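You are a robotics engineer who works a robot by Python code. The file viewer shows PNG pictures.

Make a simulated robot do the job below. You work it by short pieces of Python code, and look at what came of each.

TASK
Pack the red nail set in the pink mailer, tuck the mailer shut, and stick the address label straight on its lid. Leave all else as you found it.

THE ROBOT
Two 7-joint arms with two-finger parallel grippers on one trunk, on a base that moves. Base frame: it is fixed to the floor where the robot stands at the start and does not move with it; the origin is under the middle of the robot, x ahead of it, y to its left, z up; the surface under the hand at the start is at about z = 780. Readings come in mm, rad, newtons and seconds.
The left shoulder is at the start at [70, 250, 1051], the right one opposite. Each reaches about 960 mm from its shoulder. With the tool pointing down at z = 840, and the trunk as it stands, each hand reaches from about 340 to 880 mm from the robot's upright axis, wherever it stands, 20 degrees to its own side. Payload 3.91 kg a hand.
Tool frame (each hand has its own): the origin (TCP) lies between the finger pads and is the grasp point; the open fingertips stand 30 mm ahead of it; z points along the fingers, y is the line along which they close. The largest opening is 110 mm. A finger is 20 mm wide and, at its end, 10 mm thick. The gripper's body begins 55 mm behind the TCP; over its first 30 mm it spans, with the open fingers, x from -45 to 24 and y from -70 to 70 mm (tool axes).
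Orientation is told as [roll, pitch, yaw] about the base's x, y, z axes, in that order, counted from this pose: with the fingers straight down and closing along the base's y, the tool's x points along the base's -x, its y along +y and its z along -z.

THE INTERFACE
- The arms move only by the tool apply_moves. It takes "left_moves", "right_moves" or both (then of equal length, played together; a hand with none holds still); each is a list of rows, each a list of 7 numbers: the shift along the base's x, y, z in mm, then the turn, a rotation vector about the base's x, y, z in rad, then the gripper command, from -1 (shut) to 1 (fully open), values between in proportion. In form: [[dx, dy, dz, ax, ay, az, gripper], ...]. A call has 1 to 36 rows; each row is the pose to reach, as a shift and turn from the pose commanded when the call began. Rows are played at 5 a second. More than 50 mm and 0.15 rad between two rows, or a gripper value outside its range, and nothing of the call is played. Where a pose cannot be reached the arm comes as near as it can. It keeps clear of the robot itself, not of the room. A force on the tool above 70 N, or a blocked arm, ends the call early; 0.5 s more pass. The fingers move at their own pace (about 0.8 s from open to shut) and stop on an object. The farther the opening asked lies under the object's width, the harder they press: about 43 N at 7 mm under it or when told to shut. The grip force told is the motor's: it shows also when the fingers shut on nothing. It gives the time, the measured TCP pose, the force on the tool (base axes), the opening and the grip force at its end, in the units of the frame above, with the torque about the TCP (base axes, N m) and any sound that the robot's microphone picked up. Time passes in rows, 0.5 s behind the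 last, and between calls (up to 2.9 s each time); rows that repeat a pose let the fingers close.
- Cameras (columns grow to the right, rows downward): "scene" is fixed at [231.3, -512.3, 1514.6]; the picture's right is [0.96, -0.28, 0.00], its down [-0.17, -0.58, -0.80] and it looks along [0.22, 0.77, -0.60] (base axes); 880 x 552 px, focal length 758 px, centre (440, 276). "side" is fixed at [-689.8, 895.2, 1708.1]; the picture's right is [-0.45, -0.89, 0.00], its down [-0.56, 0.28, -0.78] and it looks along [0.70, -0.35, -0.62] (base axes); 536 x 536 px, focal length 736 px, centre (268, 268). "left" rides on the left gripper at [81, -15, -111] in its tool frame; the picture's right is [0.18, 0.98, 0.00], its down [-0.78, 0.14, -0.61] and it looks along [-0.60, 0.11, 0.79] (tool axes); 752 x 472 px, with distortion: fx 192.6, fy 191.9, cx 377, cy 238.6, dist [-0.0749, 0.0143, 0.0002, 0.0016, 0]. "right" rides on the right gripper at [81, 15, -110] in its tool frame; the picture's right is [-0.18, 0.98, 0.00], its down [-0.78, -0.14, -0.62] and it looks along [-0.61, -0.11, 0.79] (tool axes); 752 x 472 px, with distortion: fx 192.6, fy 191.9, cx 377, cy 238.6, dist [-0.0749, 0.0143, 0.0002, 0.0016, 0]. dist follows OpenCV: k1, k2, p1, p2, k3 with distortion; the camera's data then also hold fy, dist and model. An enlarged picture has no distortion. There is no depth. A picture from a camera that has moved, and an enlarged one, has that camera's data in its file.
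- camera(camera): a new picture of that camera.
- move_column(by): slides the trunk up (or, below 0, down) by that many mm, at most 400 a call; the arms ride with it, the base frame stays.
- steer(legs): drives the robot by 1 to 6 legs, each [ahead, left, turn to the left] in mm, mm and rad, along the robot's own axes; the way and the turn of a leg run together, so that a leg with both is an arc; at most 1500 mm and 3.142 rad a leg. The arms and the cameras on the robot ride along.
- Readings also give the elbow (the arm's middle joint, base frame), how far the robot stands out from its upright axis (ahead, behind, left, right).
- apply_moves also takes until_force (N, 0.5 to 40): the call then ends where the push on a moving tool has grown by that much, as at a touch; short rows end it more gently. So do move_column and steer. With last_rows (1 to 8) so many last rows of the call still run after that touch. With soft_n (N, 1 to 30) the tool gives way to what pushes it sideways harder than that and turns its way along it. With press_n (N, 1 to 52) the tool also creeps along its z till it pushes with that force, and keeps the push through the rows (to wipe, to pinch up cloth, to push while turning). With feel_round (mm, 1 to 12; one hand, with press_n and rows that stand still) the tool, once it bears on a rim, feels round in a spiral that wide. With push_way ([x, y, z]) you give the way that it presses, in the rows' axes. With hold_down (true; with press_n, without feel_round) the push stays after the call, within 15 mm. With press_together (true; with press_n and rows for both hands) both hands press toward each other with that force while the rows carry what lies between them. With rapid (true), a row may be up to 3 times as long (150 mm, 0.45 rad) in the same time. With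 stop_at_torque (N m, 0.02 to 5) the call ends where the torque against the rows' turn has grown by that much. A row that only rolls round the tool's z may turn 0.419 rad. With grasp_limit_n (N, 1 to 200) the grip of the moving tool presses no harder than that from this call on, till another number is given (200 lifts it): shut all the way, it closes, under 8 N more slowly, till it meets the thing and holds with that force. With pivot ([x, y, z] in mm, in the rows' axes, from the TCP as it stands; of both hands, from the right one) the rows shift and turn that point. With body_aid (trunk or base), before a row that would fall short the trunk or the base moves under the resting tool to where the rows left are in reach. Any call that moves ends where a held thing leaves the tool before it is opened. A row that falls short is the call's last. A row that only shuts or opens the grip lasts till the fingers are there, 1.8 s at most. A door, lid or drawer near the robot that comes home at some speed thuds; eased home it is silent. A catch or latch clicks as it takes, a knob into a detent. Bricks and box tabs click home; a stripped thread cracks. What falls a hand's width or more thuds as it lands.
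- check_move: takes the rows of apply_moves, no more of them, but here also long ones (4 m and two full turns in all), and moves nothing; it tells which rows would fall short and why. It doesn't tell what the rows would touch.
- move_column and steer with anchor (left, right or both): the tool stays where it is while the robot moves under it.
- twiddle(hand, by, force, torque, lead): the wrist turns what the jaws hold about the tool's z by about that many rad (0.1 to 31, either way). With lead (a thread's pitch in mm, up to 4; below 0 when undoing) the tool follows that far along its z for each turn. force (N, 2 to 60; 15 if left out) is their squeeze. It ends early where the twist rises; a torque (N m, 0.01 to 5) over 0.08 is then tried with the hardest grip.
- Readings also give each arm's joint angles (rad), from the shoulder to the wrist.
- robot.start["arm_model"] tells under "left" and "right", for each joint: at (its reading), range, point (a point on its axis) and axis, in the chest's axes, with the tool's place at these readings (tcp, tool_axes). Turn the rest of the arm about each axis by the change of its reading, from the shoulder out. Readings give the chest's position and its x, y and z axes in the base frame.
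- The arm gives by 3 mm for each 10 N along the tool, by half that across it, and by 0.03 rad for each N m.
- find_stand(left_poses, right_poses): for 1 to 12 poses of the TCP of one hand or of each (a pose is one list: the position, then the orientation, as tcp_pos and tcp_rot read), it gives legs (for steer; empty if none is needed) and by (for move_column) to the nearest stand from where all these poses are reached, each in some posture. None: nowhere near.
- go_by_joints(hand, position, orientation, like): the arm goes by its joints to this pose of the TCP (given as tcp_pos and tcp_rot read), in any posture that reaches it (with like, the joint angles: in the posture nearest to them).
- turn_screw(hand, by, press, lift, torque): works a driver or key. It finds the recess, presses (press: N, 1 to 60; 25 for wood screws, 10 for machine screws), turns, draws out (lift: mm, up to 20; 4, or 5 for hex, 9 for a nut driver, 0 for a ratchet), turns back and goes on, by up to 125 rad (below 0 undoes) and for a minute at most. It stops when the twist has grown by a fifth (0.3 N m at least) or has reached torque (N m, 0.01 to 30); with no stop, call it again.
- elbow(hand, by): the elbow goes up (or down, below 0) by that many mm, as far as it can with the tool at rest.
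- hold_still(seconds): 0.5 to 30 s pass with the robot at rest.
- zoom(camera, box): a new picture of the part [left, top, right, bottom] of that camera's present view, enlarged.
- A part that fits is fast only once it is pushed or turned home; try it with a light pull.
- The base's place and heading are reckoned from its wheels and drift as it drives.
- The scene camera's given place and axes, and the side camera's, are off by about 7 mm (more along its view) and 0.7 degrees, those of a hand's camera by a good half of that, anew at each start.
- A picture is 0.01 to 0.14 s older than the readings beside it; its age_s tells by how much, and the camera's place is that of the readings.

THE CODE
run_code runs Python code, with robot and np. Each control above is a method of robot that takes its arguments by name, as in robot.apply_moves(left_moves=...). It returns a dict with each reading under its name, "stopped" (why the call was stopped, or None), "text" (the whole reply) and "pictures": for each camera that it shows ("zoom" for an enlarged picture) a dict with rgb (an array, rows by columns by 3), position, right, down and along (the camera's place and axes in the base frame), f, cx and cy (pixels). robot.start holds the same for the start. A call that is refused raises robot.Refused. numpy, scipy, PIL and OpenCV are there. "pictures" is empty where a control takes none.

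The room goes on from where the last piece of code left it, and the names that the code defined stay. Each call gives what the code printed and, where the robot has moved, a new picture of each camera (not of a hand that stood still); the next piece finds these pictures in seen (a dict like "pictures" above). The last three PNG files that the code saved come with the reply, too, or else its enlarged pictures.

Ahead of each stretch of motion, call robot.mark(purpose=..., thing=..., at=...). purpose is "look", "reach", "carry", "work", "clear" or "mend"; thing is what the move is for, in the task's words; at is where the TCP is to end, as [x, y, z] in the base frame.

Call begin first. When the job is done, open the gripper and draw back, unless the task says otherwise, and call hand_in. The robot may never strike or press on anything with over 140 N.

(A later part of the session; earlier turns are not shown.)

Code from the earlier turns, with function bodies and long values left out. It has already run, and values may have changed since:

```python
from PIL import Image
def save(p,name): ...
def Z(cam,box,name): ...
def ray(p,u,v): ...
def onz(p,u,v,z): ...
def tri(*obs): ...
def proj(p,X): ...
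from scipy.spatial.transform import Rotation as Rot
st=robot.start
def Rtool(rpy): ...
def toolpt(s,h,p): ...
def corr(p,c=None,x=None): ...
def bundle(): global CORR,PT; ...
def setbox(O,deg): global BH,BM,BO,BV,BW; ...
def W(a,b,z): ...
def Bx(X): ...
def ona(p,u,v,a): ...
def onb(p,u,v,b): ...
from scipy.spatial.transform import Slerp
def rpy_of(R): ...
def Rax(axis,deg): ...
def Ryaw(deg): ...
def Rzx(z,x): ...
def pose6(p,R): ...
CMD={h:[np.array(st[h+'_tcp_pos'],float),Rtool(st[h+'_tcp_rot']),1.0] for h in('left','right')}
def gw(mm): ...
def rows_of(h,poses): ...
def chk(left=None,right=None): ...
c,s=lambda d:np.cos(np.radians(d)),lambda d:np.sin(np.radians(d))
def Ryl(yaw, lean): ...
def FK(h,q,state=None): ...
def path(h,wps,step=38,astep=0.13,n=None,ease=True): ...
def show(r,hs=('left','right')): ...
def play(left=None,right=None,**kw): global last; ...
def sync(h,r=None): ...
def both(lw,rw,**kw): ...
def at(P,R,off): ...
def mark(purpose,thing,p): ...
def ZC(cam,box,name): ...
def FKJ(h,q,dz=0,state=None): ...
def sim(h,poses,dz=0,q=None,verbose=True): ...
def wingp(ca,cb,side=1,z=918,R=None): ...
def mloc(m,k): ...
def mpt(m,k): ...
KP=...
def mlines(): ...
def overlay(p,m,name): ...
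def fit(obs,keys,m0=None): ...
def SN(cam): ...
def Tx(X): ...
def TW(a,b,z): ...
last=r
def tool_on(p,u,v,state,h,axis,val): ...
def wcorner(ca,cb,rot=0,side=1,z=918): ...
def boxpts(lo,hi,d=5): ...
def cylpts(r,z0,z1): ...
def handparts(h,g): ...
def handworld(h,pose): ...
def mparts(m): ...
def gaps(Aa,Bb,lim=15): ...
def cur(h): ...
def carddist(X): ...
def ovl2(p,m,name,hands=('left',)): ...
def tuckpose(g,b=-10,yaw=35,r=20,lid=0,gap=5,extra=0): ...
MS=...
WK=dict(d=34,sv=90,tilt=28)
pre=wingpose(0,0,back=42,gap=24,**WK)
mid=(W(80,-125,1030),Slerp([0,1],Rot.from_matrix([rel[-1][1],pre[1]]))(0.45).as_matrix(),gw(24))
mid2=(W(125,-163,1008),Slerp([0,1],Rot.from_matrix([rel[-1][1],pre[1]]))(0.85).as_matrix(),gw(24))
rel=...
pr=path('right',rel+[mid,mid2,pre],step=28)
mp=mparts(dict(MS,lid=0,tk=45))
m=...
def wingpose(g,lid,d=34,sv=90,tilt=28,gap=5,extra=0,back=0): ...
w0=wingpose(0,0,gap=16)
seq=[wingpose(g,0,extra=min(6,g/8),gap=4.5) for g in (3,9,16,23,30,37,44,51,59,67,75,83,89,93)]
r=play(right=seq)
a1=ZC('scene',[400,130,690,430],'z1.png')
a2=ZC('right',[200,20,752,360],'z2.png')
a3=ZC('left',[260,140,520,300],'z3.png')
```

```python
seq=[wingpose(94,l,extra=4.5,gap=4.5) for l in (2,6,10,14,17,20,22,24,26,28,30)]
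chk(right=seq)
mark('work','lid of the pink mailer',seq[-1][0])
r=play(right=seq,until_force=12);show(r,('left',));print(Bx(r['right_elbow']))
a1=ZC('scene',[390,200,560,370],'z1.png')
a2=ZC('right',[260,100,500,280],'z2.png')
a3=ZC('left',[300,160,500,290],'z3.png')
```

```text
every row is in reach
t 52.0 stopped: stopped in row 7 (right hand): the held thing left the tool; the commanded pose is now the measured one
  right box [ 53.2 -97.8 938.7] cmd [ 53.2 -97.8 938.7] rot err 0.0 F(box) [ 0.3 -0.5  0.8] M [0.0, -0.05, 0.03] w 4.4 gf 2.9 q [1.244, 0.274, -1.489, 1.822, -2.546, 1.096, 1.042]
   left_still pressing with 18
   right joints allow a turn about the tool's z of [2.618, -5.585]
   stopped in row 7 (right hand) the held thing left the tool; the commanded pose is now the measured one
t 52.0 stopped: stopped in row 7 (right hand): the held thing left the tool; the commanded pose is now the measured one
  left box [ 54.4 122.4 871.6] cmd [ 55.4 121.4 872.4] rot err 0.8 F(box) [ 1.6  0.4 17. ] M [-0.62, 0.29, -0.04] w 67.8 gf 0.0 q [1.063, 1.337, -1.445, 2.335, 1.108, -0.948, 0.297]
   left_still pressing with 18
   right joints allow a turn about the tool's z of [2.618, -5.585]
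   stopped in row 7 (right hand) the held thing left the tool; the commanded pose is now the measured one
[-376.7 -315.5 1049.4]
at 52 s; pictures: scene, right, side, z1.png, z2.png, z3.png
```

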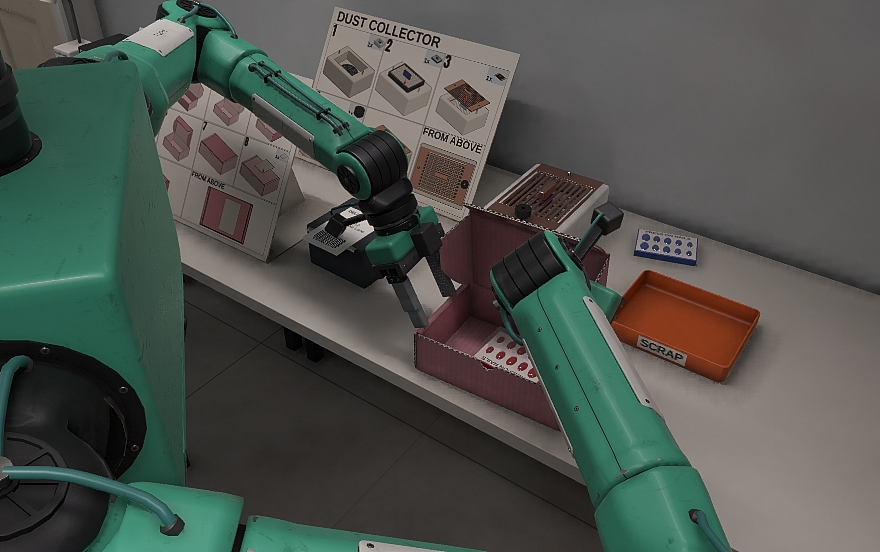

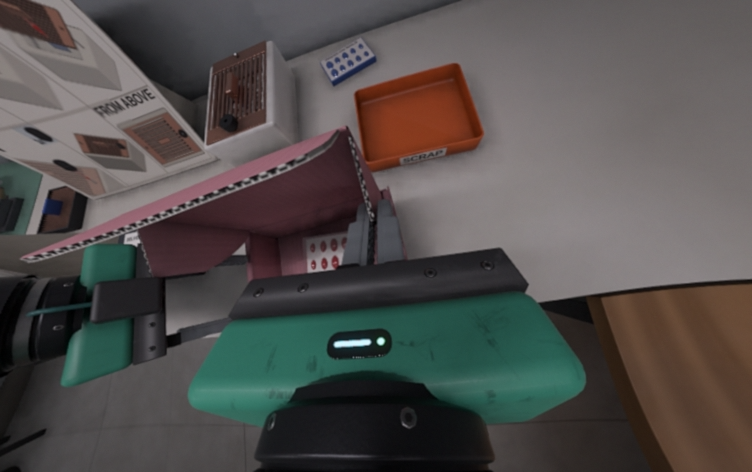

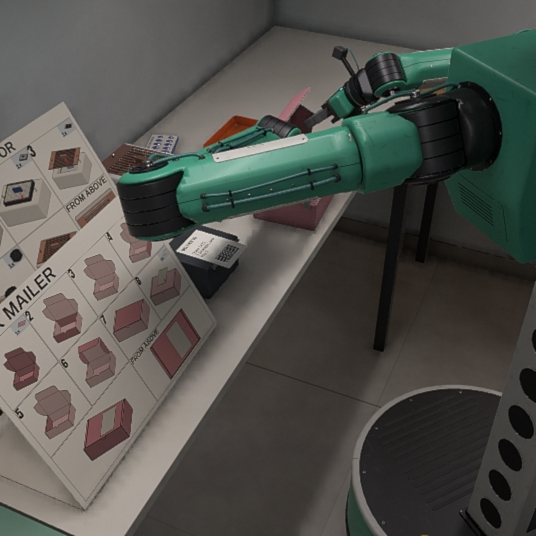

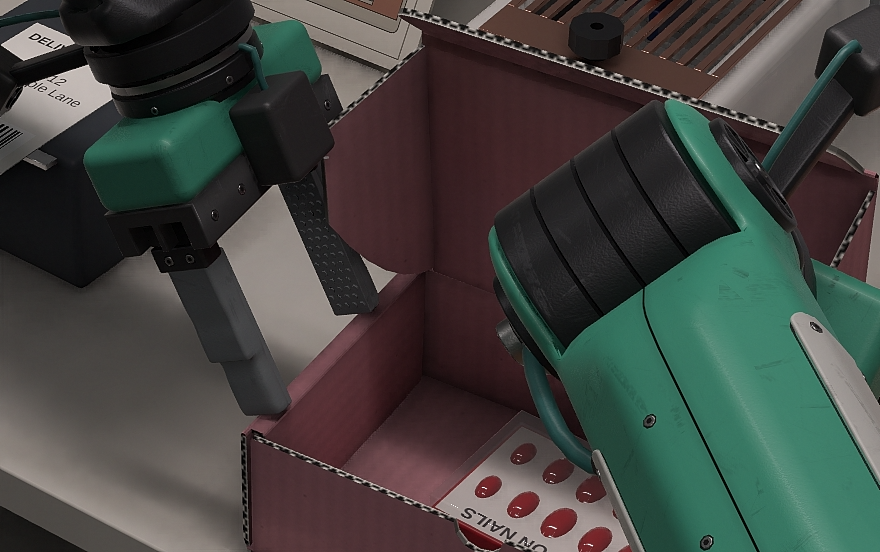

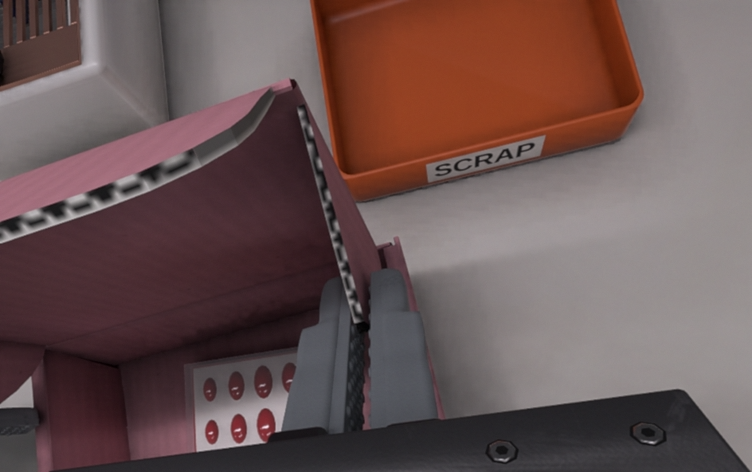

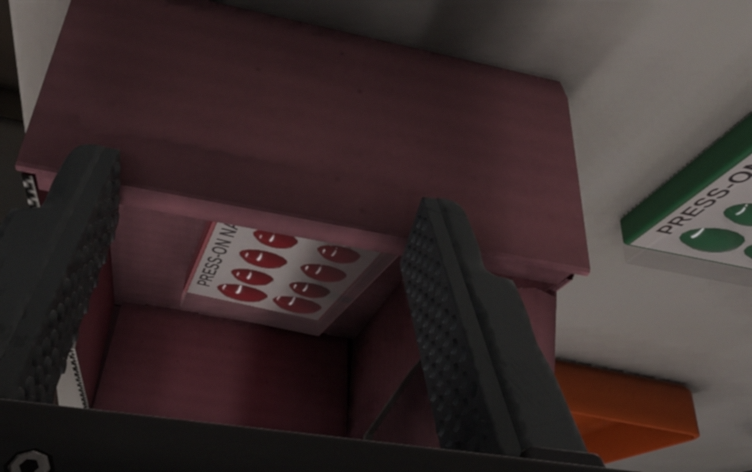

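```python
rc=SN('right')
m=fit([(a1,243,432,'FL'),(a1,440,22,['tL','tR']),(a1,760,122,['tL','tR']),(a1,877,177,'lidR'),(a1,420,46,'wL0'),(a1,335,122,['wL0','wLt']),(a1,831,268,'wRt'),
 (a2,294,82,'lidR'),(a2,360,325,'wRt'),(a2,398,237,'BR')],['x','y','h','lid','wl','wr','tk'],dict(MS,lid=12,wr=90))
print(gaps(handworld('left',cur('left')),mparts(m),10))
print(np.array(last['left_moment'])@BM*1000,last['chest position'],last['chest axes'])
b1=ZC('scene',[410,225,490,315],'z1.png')
b2=ZC('right',[60,190,290,370],'z2.png')
b3=ZC('left',[380,190,500,295],'z3.png')
for p,n in((b1,'z1.png'),(b2,'z2.png'),(b3,'z3.png')): Image.fromarray((255*(p['rgb']/255.)**0.6).astype(np.uint8)).save(n)
```

```text
{'x': 475.8, 'y': 145.0, 'h': 42.7, 'lid': 5.2, 'wl': 68.9, 'wr': 92.5, 'tk': 46.4} [ 3.4  0.4  0.4  2.4  3.8  0.  15.   4.3  5.8  1.8]
[(2.1, 'f-', 'wallL'), (2.7, 'f+', 'wallL'), (4.4, 'module', 'wl'), (4.6, 'f+', 'wl')]
[-227.7  645.5  -40. ] [3.2, 2.0, 1169.9] [[1.0, -0.0001, -0.0025], [0.0001, 1.0, -0.001], [0.0025, 0.001, 1.0]]
at 52 s; pictures: z1.png, z2.png, z3.png
```

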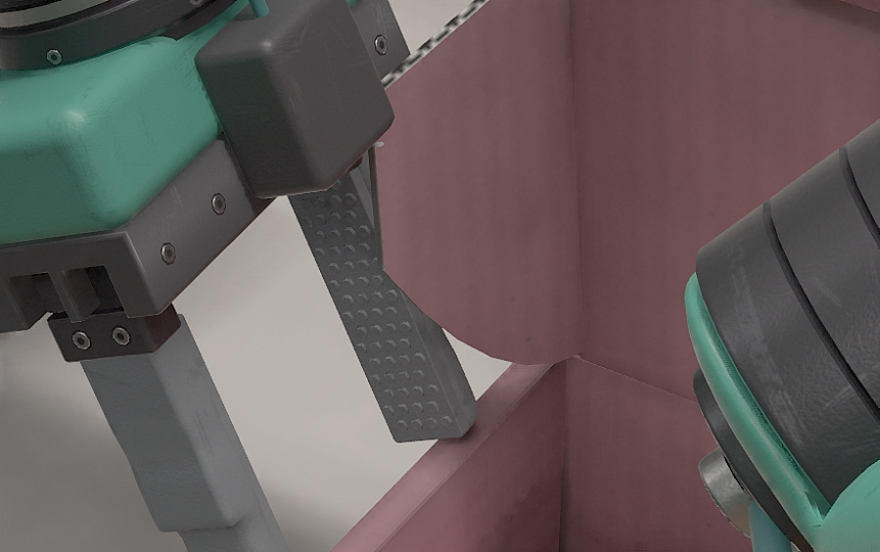

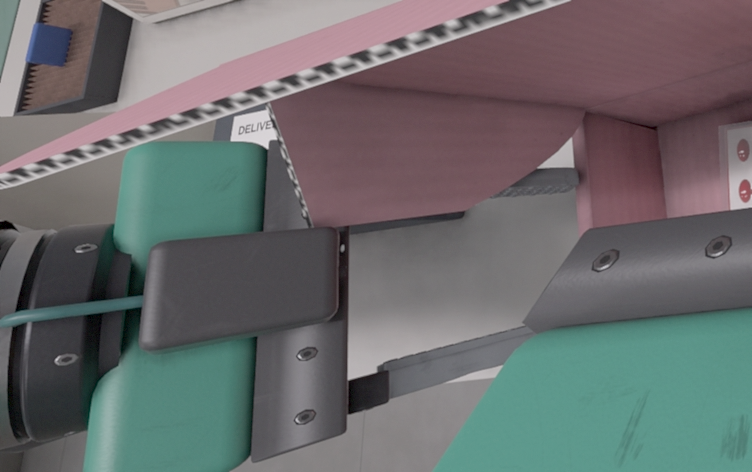

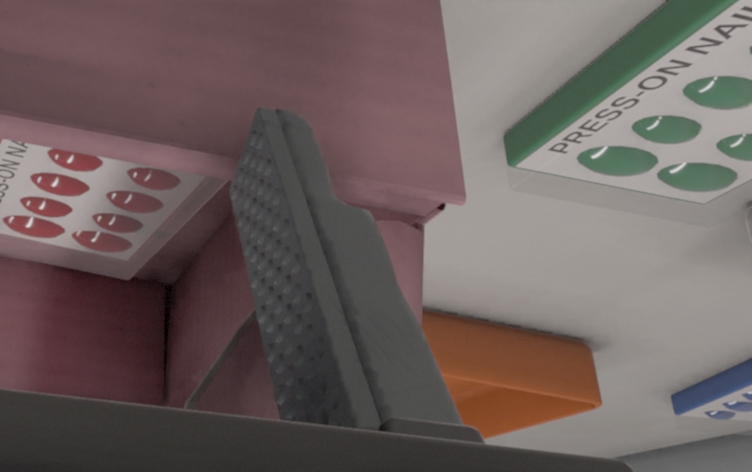

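```python
def ik_all(h,pose,n=150,dz=0,seed=0):
    rs=np.random.RandomState(seed);rg=np.array(st['arm_model'][h]['range']);out=[]
    for i in range(n):
        q=rs.uniform(rg[:,0],rg[:,1])
        for it in range(40):
            P,R,pts,J=FKJ(h,q,dz);e=np.r_[(pose[0]-P)/300,Rot.from_matrix(pose[1]@R.T).as_rotvec()]
            if np.linalg.norm(e)<2e-3: out.append((q.copy(),pts[3]));break
            q=np.clip(q+np.clip(J.T@np.linalg.solve(J@J.T+1e-3*np.eye(6),e),-.5,.5),rg[:,0]+.03,rg[:,1]-.03)
    return sorted(out,key=lambda o:-o[1][2])
fin=wingpose(93,57,d=37,sv=96,tilt=22)
for q,e in ik_all('right',fin,60): print(q.round(2).tolist(),Bx(e))
print('module corners (tool)',[tool_on(b2,*uv,last,'left',0,-45) for uv in[(340,228),(338,320),(145,243),(140,352)]])
print([tool_on(b1,*uv,last,'left',0,-45) for uv in[(395,120),(322,193),(345,0),(262,70)]])
```

```text
[1.47, 0.27, -2.21, 1.88, 2.61, 0.97, 2.21] [-370.3 -327.6 1120.6]
[1.47, 0.28, -2.21, 1.88, -0.53, -0.96, -0.94] [-371.6 -328.1 1118.5]
[1.1, 0.43, -1.77, 1.88, -0.49, -0.76, -1.4] [-449.7 -327.2  999.9]
[1.06, 0.44, -1.72, 1.88, -0.48, -0.74, -1.46] [-457.8 -322.7  986. ]
[1.04, 0.44, -1.7, 1.88, -0.47, -0.73, -1.48] [-460.1 -321.2  981.9]
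[1.04, 0.44, -1.69, 1.88, -0.47, -0.73, -1.49] [-461.1 -320.6  980.1]
[0.89, 0.45, -1.53, 1.88, -0.41, -0.67, -1.68] [-482.5 -301.4  939.9]
[0.79, 0.44, -1.4, 1.88, -0.36, -0.63, -1.84] [-496.3 -282.3  911.3]
[0.73, 0.43, -1.34, 1.88, 2.82, 0.61, 1.21] [-503.1 -270.5  896.6]
[0.61, 0.39, -1.19, 1.88, -0.22, -0.58, -2.15] [-515.6 -240.   865.5]
[0.5, 0.34, -1.06, 1.88, -0.12, -0.56, -2.37] [-523.7 -207.   839.5]
[0.4, 0.28, -0.94, 1.88, -0.0, -0.55, -2.6] [-528.7 -170.9  817.5]
[-0.04, -0.37, -0.28, 1.88, -2.63, 0.82, -0.81] [-464.8  115.4  799.1]
[-0.04, -0.37, -0.28, 1.88, -2.63, 0.82, -0.81] [-464.8  115.4  799.1]
[-0.04, -0.37, -0.28, 1.88, -2.63, 0.82, -0.81] [-464.8  115.4  799.1]
[-0.04, -0.37, -0.28, 1.88, 0.52, -0.82, 2.33] [-464.7  115.3  799.1]
[-0.04, -0.37, -0.28, 1.88, 0.52, -0.82, 2.33] [-464.7  115.3  799.1]
[-0.04, -0.37, -0.28, 1.88, 0.52, -0.82, 2.33] [-464.8  115.3  799.1]
[-0.04, -0.37, -0.28, 1.88, 0.52, -0.82, 2.33] [-464.8  115.3  799.1]
[-0.04, -0.37, -0.28, 1.88, 0.52, -0.82, 2.33] [-464.8  115.3  799.1]
[-0.04, -0.37, -0.28, 1.88, 0.52, -0.82, 2.33] [-464.8  115.3  799.1]
[0.26, 0.16, -0.76, 1.88, 0.18, -0.57, -2.97] [-529.1 -104.9  790.2]
[0.26, 0.16, -0.76, 1.88, 0.18, -0.57, -2.97] [-529.1 -104.9  790.2]
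[0.26, 0.16, -0.76, 1.88, 0.18, -0.57, -2.97] [-529.1 -104.8  790.2]
[0.26, 0.16, -0.76, 1.88, 0.18, -0.57, -2.97] [-529.1 -104.7  790.1]
[0.17, 0.05, -0.63, 1.88, -2.83, 0.61, -0.1] [-522.6  -51.   778.3]
[0.17, 0.05, -0.63, 1.88, -2.83, 0.61, -0.1] [-522.6  -51.   778.3]
[0.08, -0.09, -0.5, 1.88, -2.73, 0.67, -0.39] [-507.9   11.6  775.4]
[0.09, -0.07, -0.52, 1.88, 0.4, -0.66, 2.79] [-510.2    3.8  775.1]
module corners (tool) [array([-45. ,  16.1, -55.1]), array([-45. , -15.9, -55.3]), array([-45. ,  17.1, -91.6]), array([-45. , -13.9, -90.7])]
[array([-45. ,  18. , -58.5]), array([-45. , -13.9, -58.7]), array([-45. ,  18.4, -87.5]), array([-45. , -15.7, -89.2])]
at 52 s; pictures: none, as the robot has not moved
```

```python
_hp=handparts
def handparts(h,g):
    P=_hp(h,g);P['module']=boxpts([-45,-18,-93],[-22,18,-55]);return P
c1=ZC('scene',[405,300,585,440],'z1.png')
c2=ZC('side',[235,170,345,245],'z2.png')
m=fit([(a1,243,432,'FL'),(a1,440,22,['tL','tR']),(a1,760,122,['tL','tR']),(a1,877,177,'lidR'),(a1,420,46,'wL0'),(a1,335,122,['wL0','wLt']),(a1,831,268,['wR0','wRt']),
 (a2,294,82,'lidR'),(a2,360,325,'wRt'),(a2,398,237,'BR'),(b2,312,226,'wLt'),(a3,14,167,'FL'),(a3,591,271,'BL')],['x','y','h','lid','wl','wr','tk'],dict(MS,lid=12,wr=90))
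overlay(c1,m,'z1.png');overlay(c2,m,'z2.png');overlay(a1,m,'z3.png')
```

```text
{'x': 476.9, 'y': 146.1, 'h': 42.5, 'lid': 8.1, 'wl': 67.0, 'wr': 94.3, 'tk': 39.8} [2.3 0.5 0.5 1.5 0.9 0.9 1.6 0.9 1.5 0.8 1.4 3.3 1.5]
at 52 s; pictures: z1.png, z2.png, z3.png
```

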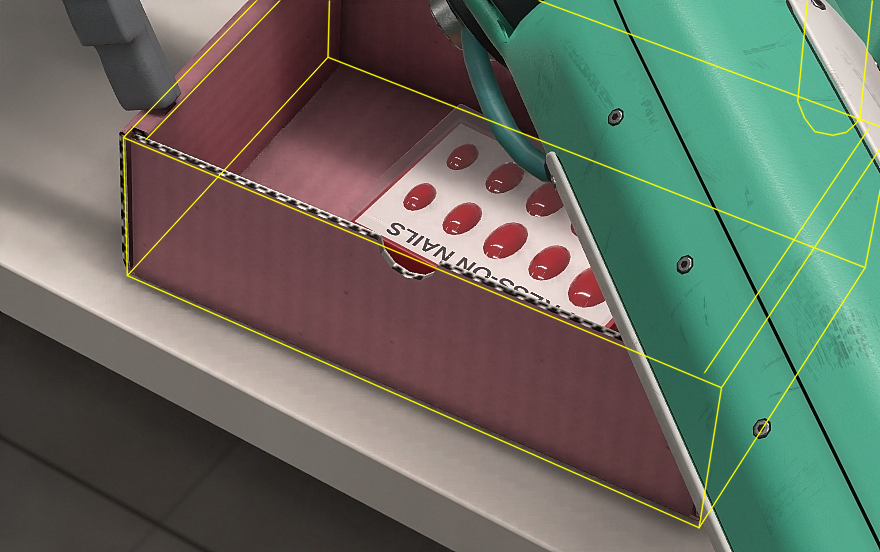

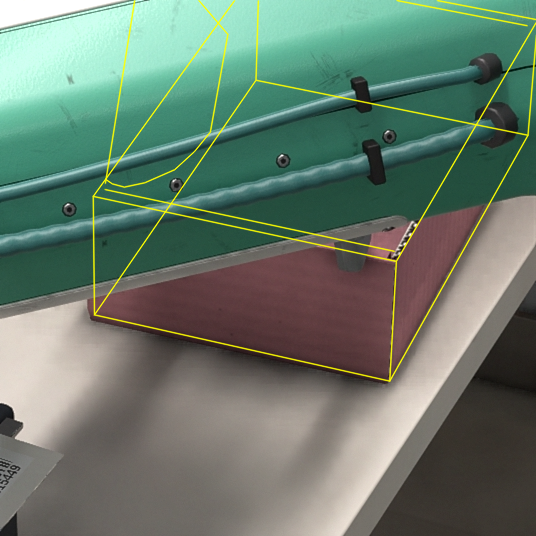

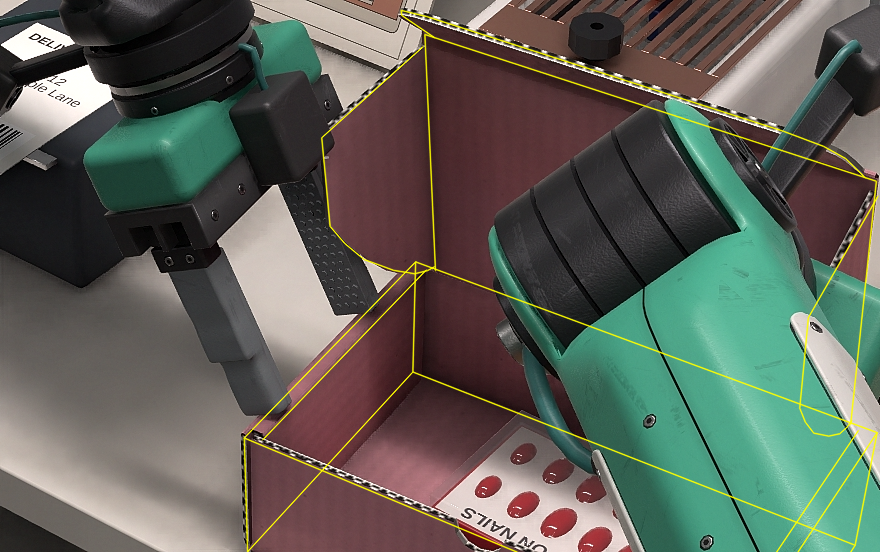

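```python
MS=dict(m,x=477.3,y=146.7,h=42.6);setbox((MS['x'],MS['y']),MS['h'])
ENV={'disp':np.array([TW(*p) for p in boxpts([74,260,780],[178,382,855],4)]),'label':np.array([TW(*p) for p in np.vstack([boxpts([40,283,854],[156,361,856],3),boxpts([64,272,850],[76,374,855],3)])])}
sync('right');sync('left')
tip=Bx(toolpt(last,'right',[0,0,30]))-[138.5,-99,844.5];print('tip sv,d,b',tip@[-s(8),0,c(8)],tip@[-c(8),0,-s(8)],tip[1])
WK=dict(d=35,sv=90,tilt=24)
Rh=Rzx([0,-s(4),-c(4)],[-1,0,0]);gh=gw(90)
def lhold(b,dz=0): return (at(W(97,b,875.2+dz),Rh,[0,-59.5,0]),Rh,gh)
print(Bx(lhold(101)[0]),Bx(lhold(101)[0]+Rh@[0,-48,30]))
pr=path('right',[wingpose(90,7.5,d=49,sv=81,tilt=39,extra=5,gap=5),wingpose(70,6,d=48,sv=83,tilt=34,extra=3,gap=8),wingpose(50,4.5,d=47,sv=86,tilt=29,gap=16),wingpose(48,4,gap=16,**WK)],step=12,astep=.125)
P0=CMD['left'][0];R0c=CMD['left'][1];sl=Slerp([0,1],Rot.from_matrix([R0c,Rh]))
CMD['left'][0]=P0+[0,0,-4.5]
pl=path('left',[(P0+BW*5+[0,0,10],sl(0.02).as_matrix(),gw(68)),(W(62,160,892),sl(.3).as_matrix(),gw(75)),(W(82,187,888),sl(.7).as_matrix(),gh),lhold(128,6)],step=20)
print(len(pr),len(pl))
mp=mparts(dict(MS,lid=4,wr=48));mp.update(ENV)
for pz in pl: print(Bx(pz[0]),gaps(handworld('left',pz),mp,12))
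pl=[tuple(CMD['left'])]*(len(pr)-1)+pl
pr=pr+[pr[-1]]*(len(pl)-len(pr))
chk(pl,pr)
LH=handworld('left',lhold(101))
for l in (4,20,30,40,50):
    mp=mparts(dict(MS,lid=l,wl=89,wr=93));RH=handworld('right',wingpose(93,l,extra=2,gap=3,**WK))
    print(l,gaps(LH,mp,10),'| R',gaps(RH,mp,12),gaps(LH,RH,25))
```

```text
tip sv,d,b 80.66174330557325 40.716267904907625 3.435543164677725
[ 97.  160.4 871. ] [ 97.  110.4 844.5]
10 14
[ 54.6 128.9 878.7] [(5.4, 'f+', 'wl'), (8.0, 'module', 'wl'), (9.7, 'f-', 'wallL'), (10.6, 'f+', 'wallL')]
[ 55.1 136.5 885.6] [(7.4, 'module', 'wl')]
[ 57.1 145.5 889.5] []
[ 59.9 154.4 891.5] []
[ 62.8 161.8 892. ] []
[ 66.2 169.  891.7] []
[ 70.2 176.1 891. ] []
[ 74.6 182.1 890.1] []
[ 79.  186.  888.9] []
[ 83.1 187.  887.6] []
[ 87.2 187.2 885.4] []
[ 91.2 187.3 882.4] [(10.2, 'f-', 'wl')]
[ 95.2 187.3 878.8] [(11.0, 'f-', 'wl')]
[ 97.  187.4 877. ] [(10.7, 'f-', 'wl')]
every row is in reach
4 [(1.1, 'f-', 'wallL'), (2.0, 'f-', 'wl')] | R [(0.4, 'f-', 'wr'), (1.9, 'f+', 'wr'), (9.9, 'body', 'tuck')] []
20 [(1.1, 'f-', 'wallL'), (2.1, 'f-', 'wl'), (6.6, 'f-', 'lid')] | R [(0.4, 'f-', 'wr'), (1.9, 'f+', 'wr'), (9.9, 'body', 'tuck')] []
30 [(1.1, 'f-', 'wallL'), (2.1, 'f-', 'wl'), (5.6, 'f-', 'lid')] | R [(0.4, 'f-', 'wr'), (1.9, 'f+', 'wr'), (9.8, 'body', 'tuck')] []
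40 [(1.1, 'f-', 'wallL'), (2.2, 'f-', 'wl'), (4.4, 'f-', 'lid')] | R [(0.4, 'f-', 'wr'), (1.9, 'f+', 'wr'), (9.8, 'body', 'tuck')] []
50 [(1.1, 'f-', 'wallL'), (2.3, 'f-', 'wl'), (3.9, 'f-', 'lid')] | R [(0.4, 'f-', 'wr'), (1.9, 'f+', 'wr'), (9.8, 'body', 'tuck')] []
at 52 s; pictures: scene, side
```

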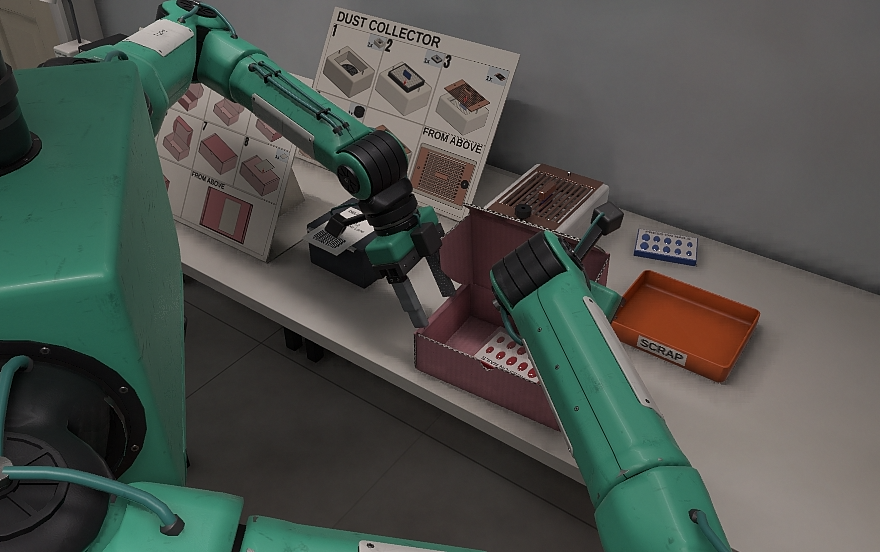

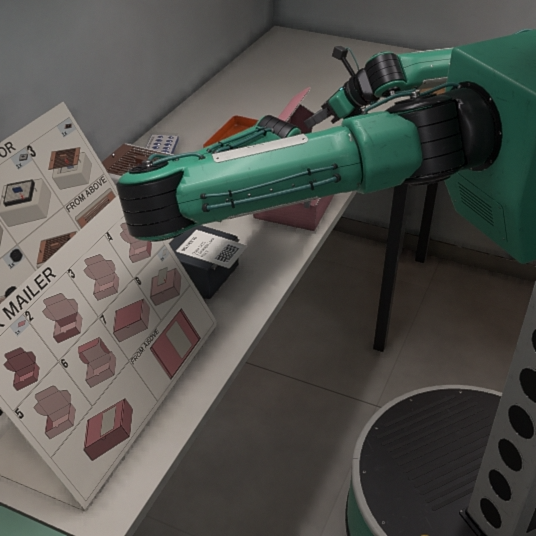

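```python
pr=path('right',[wingpose(90,7.5,d=41,sv=81,tilt=39,extra=5,gap=5),wingpose(70,6,d=40,sv=83,tilt=34,extra=3,gap=9),wingpose(53,4.5,d=38,sv=87,tilt=28,gap=14),wingpose(50,4,gap=14,**WK)],step=12,astep=.125)
mark('mend','right wing of the pink mailer',pr[-1][0])
r=play(right=pr)
sync('left');P0=CMD['left'][0];CMD['left'][0]=P0+[0,0,-4.5]
pl=path('left',[(P0+BW*5+[0,0,10],sl(0.02).as_matrix(),gw(68)),(W(62,160,892),sl(.3).as_matrix(),gw(75)),(W(82,187,888),sl(.7).as_matrix(),gh),lhold(128,6)],step=20)
mark('mend','left wing of the pink mailer',pl[-1][0])
r=play(left=pl);show(r,('right',));print(carddist(r['left_elbow']))
a1=ZC('scene',[390,170,660,440],'z1.png')
a2=ZC('right',[220,60,500,290],'z2.png')
a3=ZC('left',[60,0,420,300],'z3.png')
```

```text
t 55.0 stopped: None
  right box [  94.9 -127.2  956.6] cmd [  94.2 -129.3  959.1] rot err 0.4 F(box) [ 0.2  0.2 -0.3] M [0.0, 0.0, -0.02] w 13.0 gf 0.1 q [1.473, 0.199, -1.538, 1.414, -1.593, 1.094, -0.251]
   left_still pressing with 18
   right joints allow a turn about the tool's z of [3.316, -2.618]
t 59.0 stopped: None
  left box [ 97.4 185.3 875.7] cmd [ 97.  187.4 877. ] rot err 1.4 F(box) [ 0.   0.5 -1.1] M [0.05, 0.01, 0.0] w 91.1 gf 0.0 q [1.087, 1.328, -1.358, 2.231, 1.328, -1.381, 1.635]
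   left joints allow a turn about the tool's z of [4.538, -1.396]
t 59.0 stopped: None
  right box [  95.2 -127.4  956.3] cmd [  94.2 -129.3  959.1] rot err 0.4 F(box) [-0.3 -0.4 -0.1] M [0.04, 0.01, -0.03] w 13.0 gf 0.1 q [1.471, 0.199, -1.539, 1.417, -1.597, 1.091, -0.25]
   left joints allow a turn about the tool's z of [4.538, -1.396]
154.96720900026446
at 59 s; pictures: scene, right, left, side, z1.png, z2.png, z3.png
```

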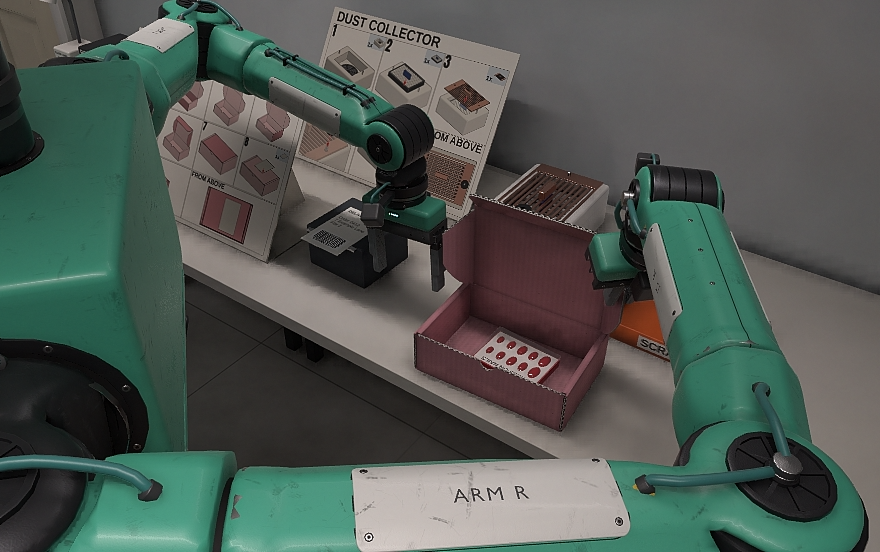

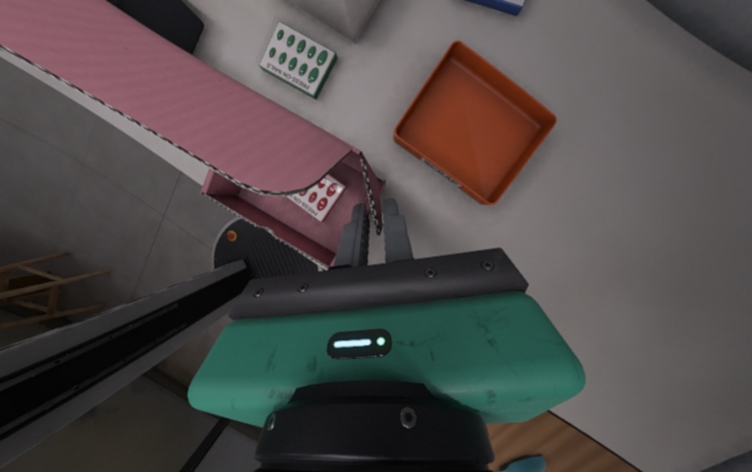

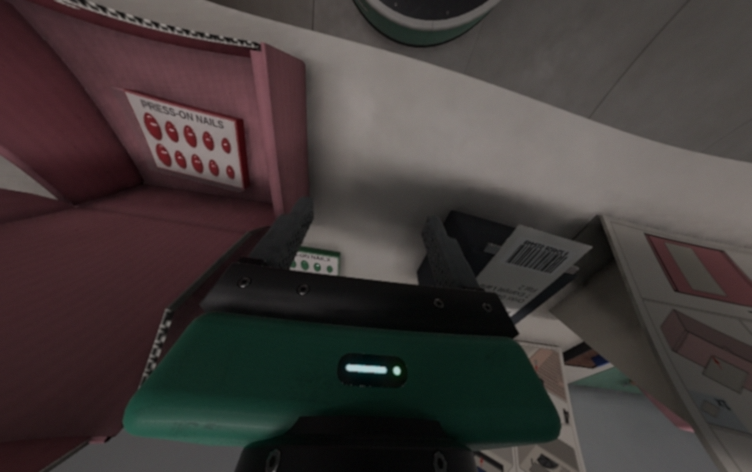

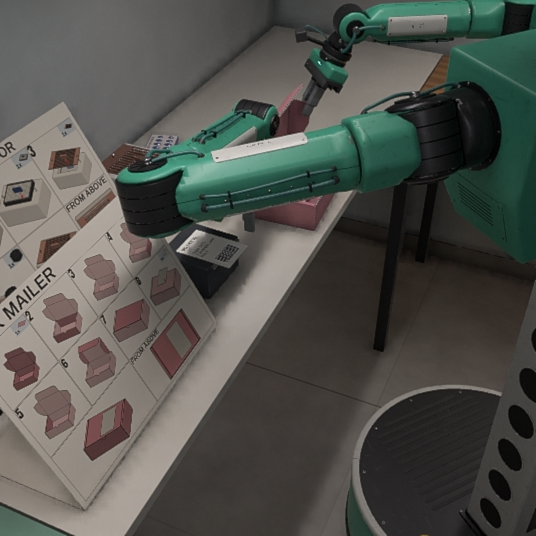

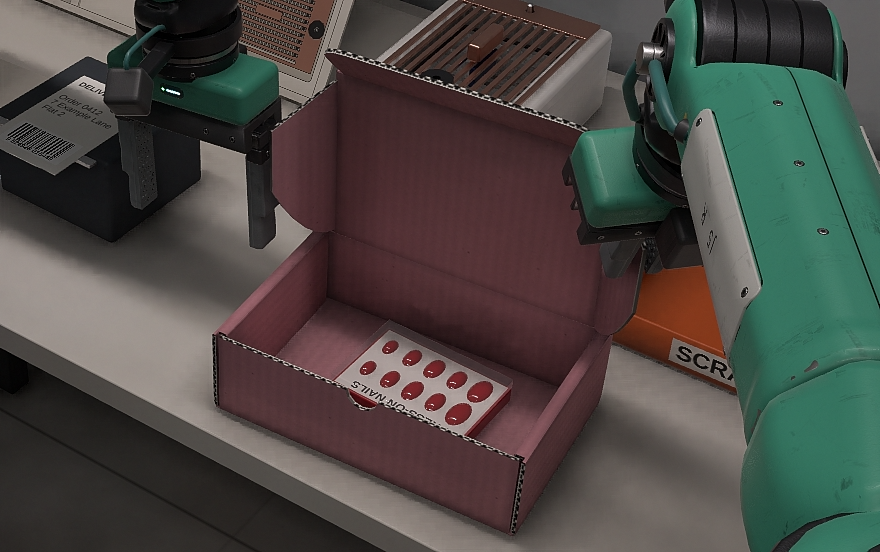

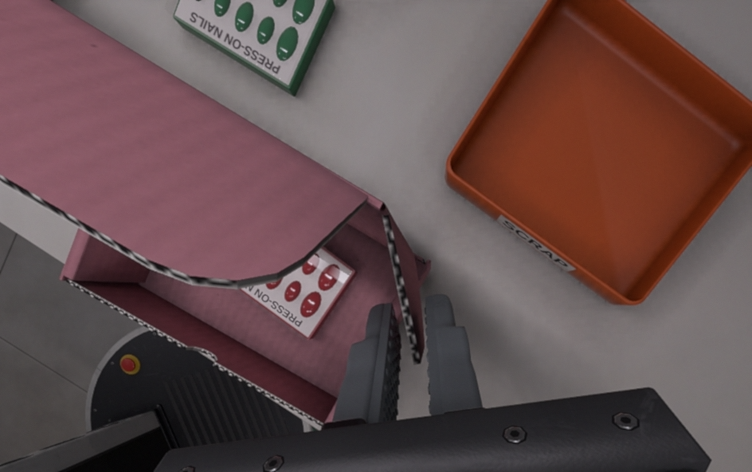

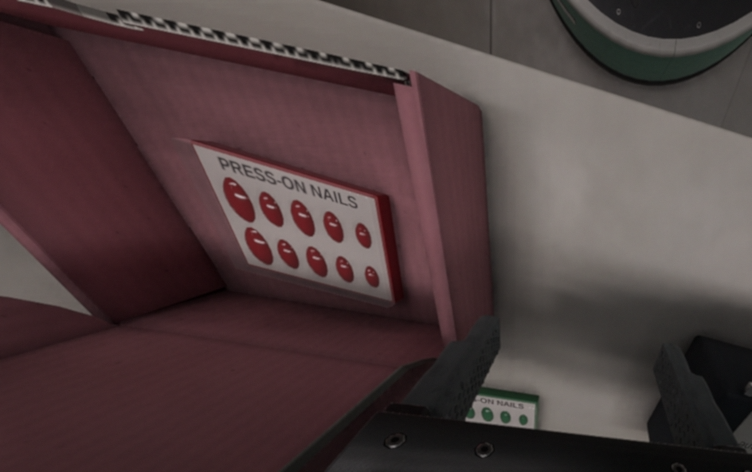

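```python
lc=SN('left')
m=fit([(a1,213,334,'FL'),(a1,217,406,'FLb'),(a1,525,459,'FR'),(a1,514,534,'FRb'),(a1,612,337,'BR'),(a1,271,130,'wLt'),(a1,272,193,'wLb'),(a1,335,82,'wL0'),(a1,350,56,['tL','tR']),(a1,570,124,['tL','tR']),
 (a2,383,205,'lidR'),(a2,418,361,'wRt'),(a2,431,262,'BR'),(a2,61,277,'FL'),(a3,413,71,'FL'),(a3,482,108,'FLb'),(lc,168,309,'wLt'),(lc,108,438,'lidL')],['x','y','h','lid','wl','wr','tk'],dict(MS,lid=4,wr=48))
print('left cam: wall outer',Bx(onz(a3,413,71,844.7)),Bx(onz(a3,457,338,844.7)),'inner',Bx(onz(a3,394,86,843.5)),Bx(onz(a3,441,340,843.5)),'bottom',Bx(onz(a3,482,108,780)),Bx(onz(a3,494,310,780)))
print('scene: ',Bx(onz(a1,213,334,844.7)),Bx(onz(a1,313,233,844.7)),Bx(onz(a1,525,459,844.7)),Bx(onz(a1,612,337,844.7)))
print('tool z',Rtool(last['left_tcp_rot'])[:,2]@BM*100,Rtool(last['left_tcp_rot'])[:,0]@BM*100)
ovl2(a3,m,'z1.png');b1=ZC('scene',[400,230,500,345],'z2.png');ovl2(b1,m,'z2.png')
```

```text
{'x': 478.0, 'y': 147.3, 'h': 42.6, 'lid': 2.4, 'wl': 66.8, 'wr': 50.7, 'tk': 41.7} [1.7 0.7 3.3 2.  3.4 1.2 1.1 2.2 0.3 0.3 0.4 0.3 2.3 2.  1.5 0.8 1.7 1.3]
left cam: wall outer [  1.7 108.  844.7] [109.5 109.6 844.7] inner [  6.5  99.5 843.5] [113.6  99.1 843.5] bottom [  1.8 108.3 780. ] [119.6 109.1 780. ]
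scene:  [  0.4 110.3 844.7] [127.5 109.3 844.7] [   4.1 -107.3  844.7] [ 134.2 -110.6  844.7]
tool z [ -1.4  -5.5 -99.8] [-100.     1.4    1.3]
at 59 s; pictures: z1.png, z2.png
```

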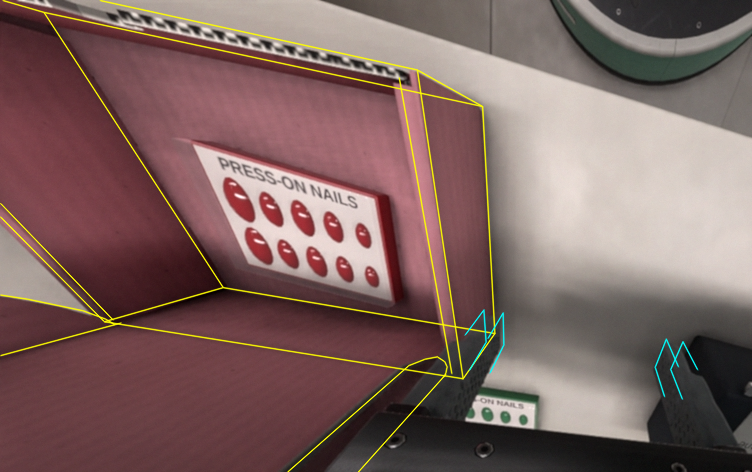

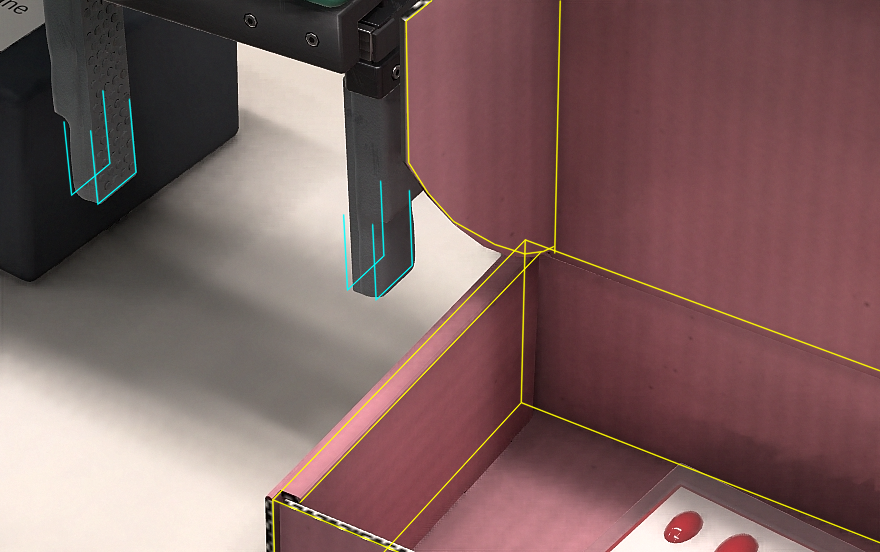

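```python
MS=dict(m);setbox((MS['x'],MS['y']),MS['h']);sync('left');sync('right')
Rh=Rzx([0,-s(5.5),-c(5.5)],[-1,0,0])
def lhold(b,dz=0): return (at(W(94,b,876.5+dz),Rh,[0,-59.5,0]),Rh,gh)
mark('work','left wing of the pink mailer',lhold(99)[0])
pl,pr=both([lhold(112,5),lhold(99,2.5)],[wingpose(51,2.5,gap=4.5,**WK),wingpose(53,2.5,gap=4.5,extra=3,**WK)],step=6)
r=play(pl,pr)
print('thick edge',Bx(toolpt(last,'left',[0,-last['left_grip_width']/2-14.5,0])))
r=play(left=[tuple(CMD['left'])]*3,press_n=16,push_way=[0,0,-1],hold_down=True)
print('thick edge',Bx(toolpt(last,'left',[0,-last['left_grip_width']/2-14.5,0])))
a1=ZC('scene',[390,170,660,440],'z1.png')
b1=ZC('scene',[400,215,510,345],'z2.png')
a3=ZC('left',[60,0,420,300],'z3.png')
```

```text
t 61.3 stopped: None
  left box [ 96.2 159.4 873.9] cmd [ 94.  158.2 873.3] rot err 0.2 F(box) [0.1 0.2 0.4] M [0.01, -0.03, -0.01] w 91.0 gf 0.1 q [1.086, 1.272, -1.347, 2.215, 1.297, -1.365, 1.688]
  right box [  94.5 -127.4  962.8] cmd [  95.6 -127.2  960.1] rot err 0.6 F(box) [-0.2  0.6 -0.3] M [0.01, 0.04, -0.02] w 5.1 gf 0.6 q [1.496, 0.19, -1.555, 1.428, -1.627, 1.11, -0.113]
   left joints allow a turn about the tool's z of [4.712, -1.222]
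   right joints allow a turn about the tool's z of [3.142, -2.793]
thick edge [ 96.4  99.7 879.6]
t 62.3 stopped: None
  left box [ 96.3 158.6 868.2] cmd [ 96.3 158.6 868.2] rot err 0.0 F(box) [-0.7  3.2 14.3] M [-0.61, -0.39, -0.02] w 90.7 gf 0.0 q [1.066, 1.279, -1.349, 2.211, 1.281, -1.328, 1.684]
   left_mean force [-0.54, 1.88, 8.74]
   left_still pressing with 16
   right_mean force [0.5, -0.15, 0.16]
   left joints allow a turn about the tool's z of [4.712, -1.222]
thick edge [ 96.6  99.2 875.3]
at 62 s; pictures: scene, right, left, side, z1.png, z2.png, z3.png
```

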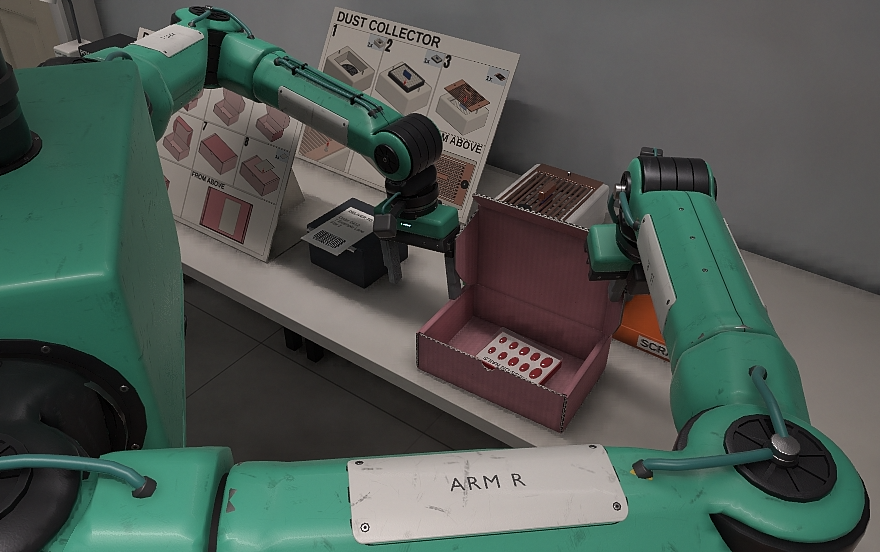

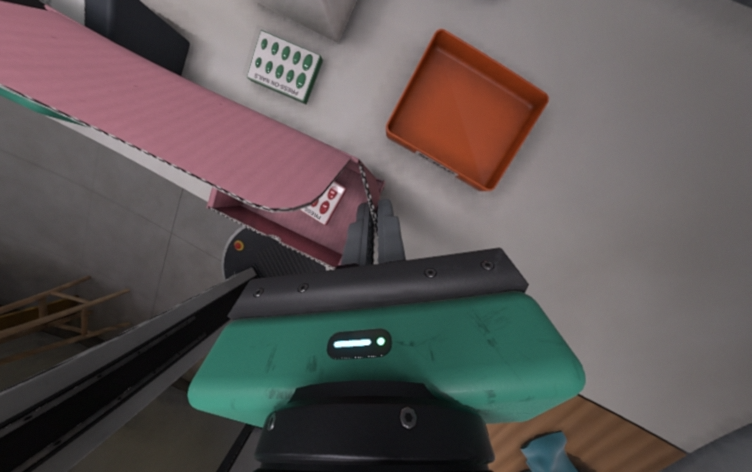

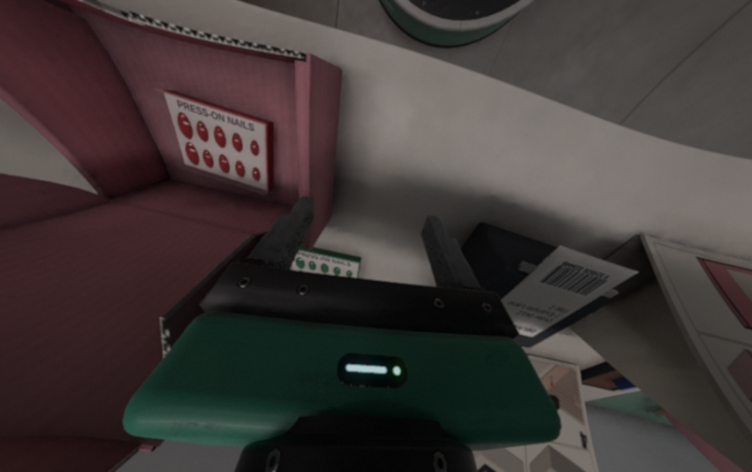

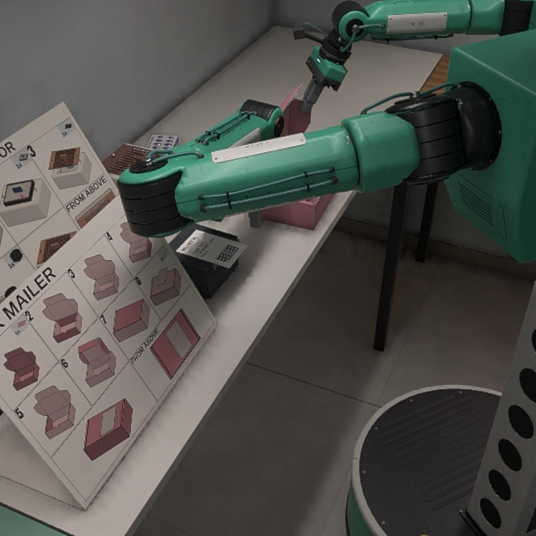

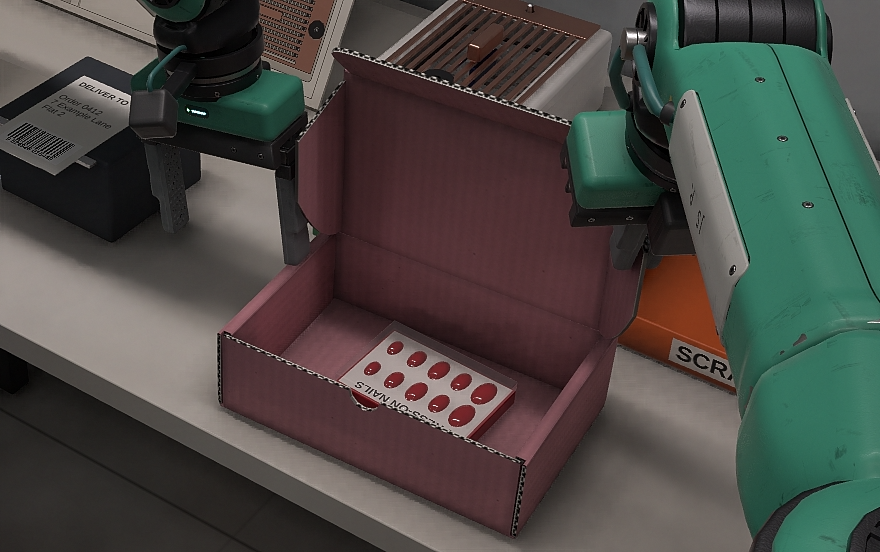

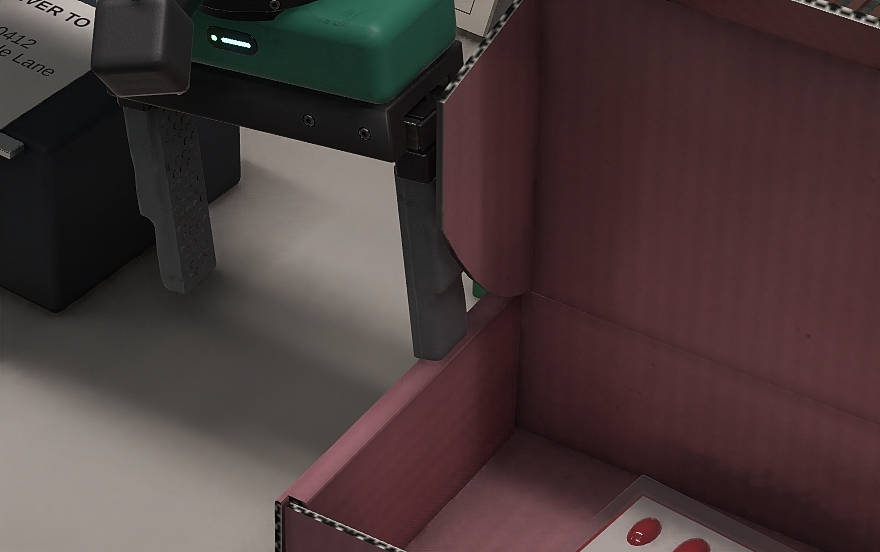

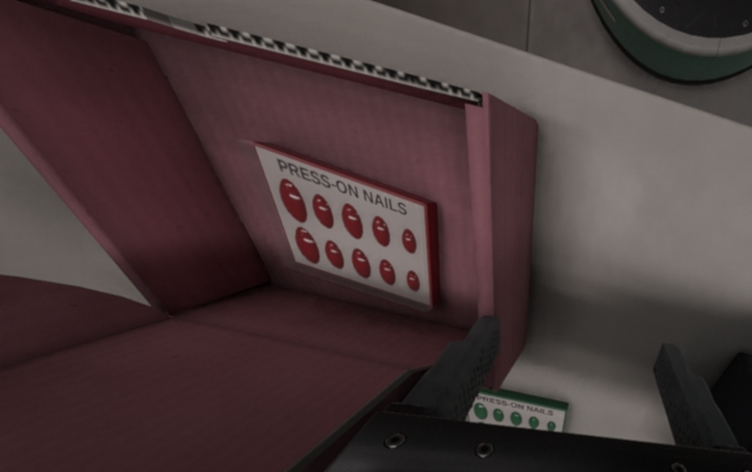

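```python
lc=SN('left');rc=SN('right')
m=fit([(a1,219,333,'FL'),(a1,221,403,'FLb'),(a1,526,462,'FR'),(a1,515,537,'FRb'),(a1,617,340,'BR'),(b1,442,102,'wLt'),(b1,442,228,'wLb'),(a1,344,81,'wL0'),(a1,355,54,['tL','tR']),(a1,560,119,['tL','tR']),
 (rc,359,161,'lidR'),(rc,208,204,'FL'),(a3,488,93,'FL'),(a3,537,122,'FLb'),(lc,163,317,'wLt'),(lc,154,450,'lidL')],['x','y','h','lid','wl','tk'],dict(MS,wl=85))
print('left cam: wall outer',Bx(onz(a3,488,93,844.7)),Bx(onz(a3,495,312,844.7)),'inner',Bx(onz(a3,465,105,843.5)),Bx(onz(a3,479,315,843.5)),'bottom',Bx(onz(a3,537,122,780)),Bx(onz(a3,526,345,780)))
for k in('FL','BL','wLb','wL0','wR0'):print(k,Bx(mpt(m,KP[k])))
```

```text
{'x': 480.1, 'y': 147.8, 'h': 41.4, 'lid': 2.5, 'wl': 86.2, 'wr': 50.7, 'tk': 41.0} [0.8 0.9 2.3 0.9 3.8 0.3 0.6 1.8 0.6 0.6 0.8 3.4 1.3 1.  1.5 2.4]
left cam: wall outer [  3.9 107.  844.7] [ 86.8 106.7 844.7] inner [  8.3  97.8 843.5] [ 91.4  97.2 843.5] bottom [  4.2 106.3 780. ] [146.3 105.5 780. ]
FL [  4.1 107.9 843.7]
BL [143.8 105.  843.7]
wLb [ 87.3  98.9 900.6]
wL0 [136.6  94.4 971.9]
wR0 [ 132.5 -102.1  971.9]
at 62 s; pictures: none, as the robot has not moved
```

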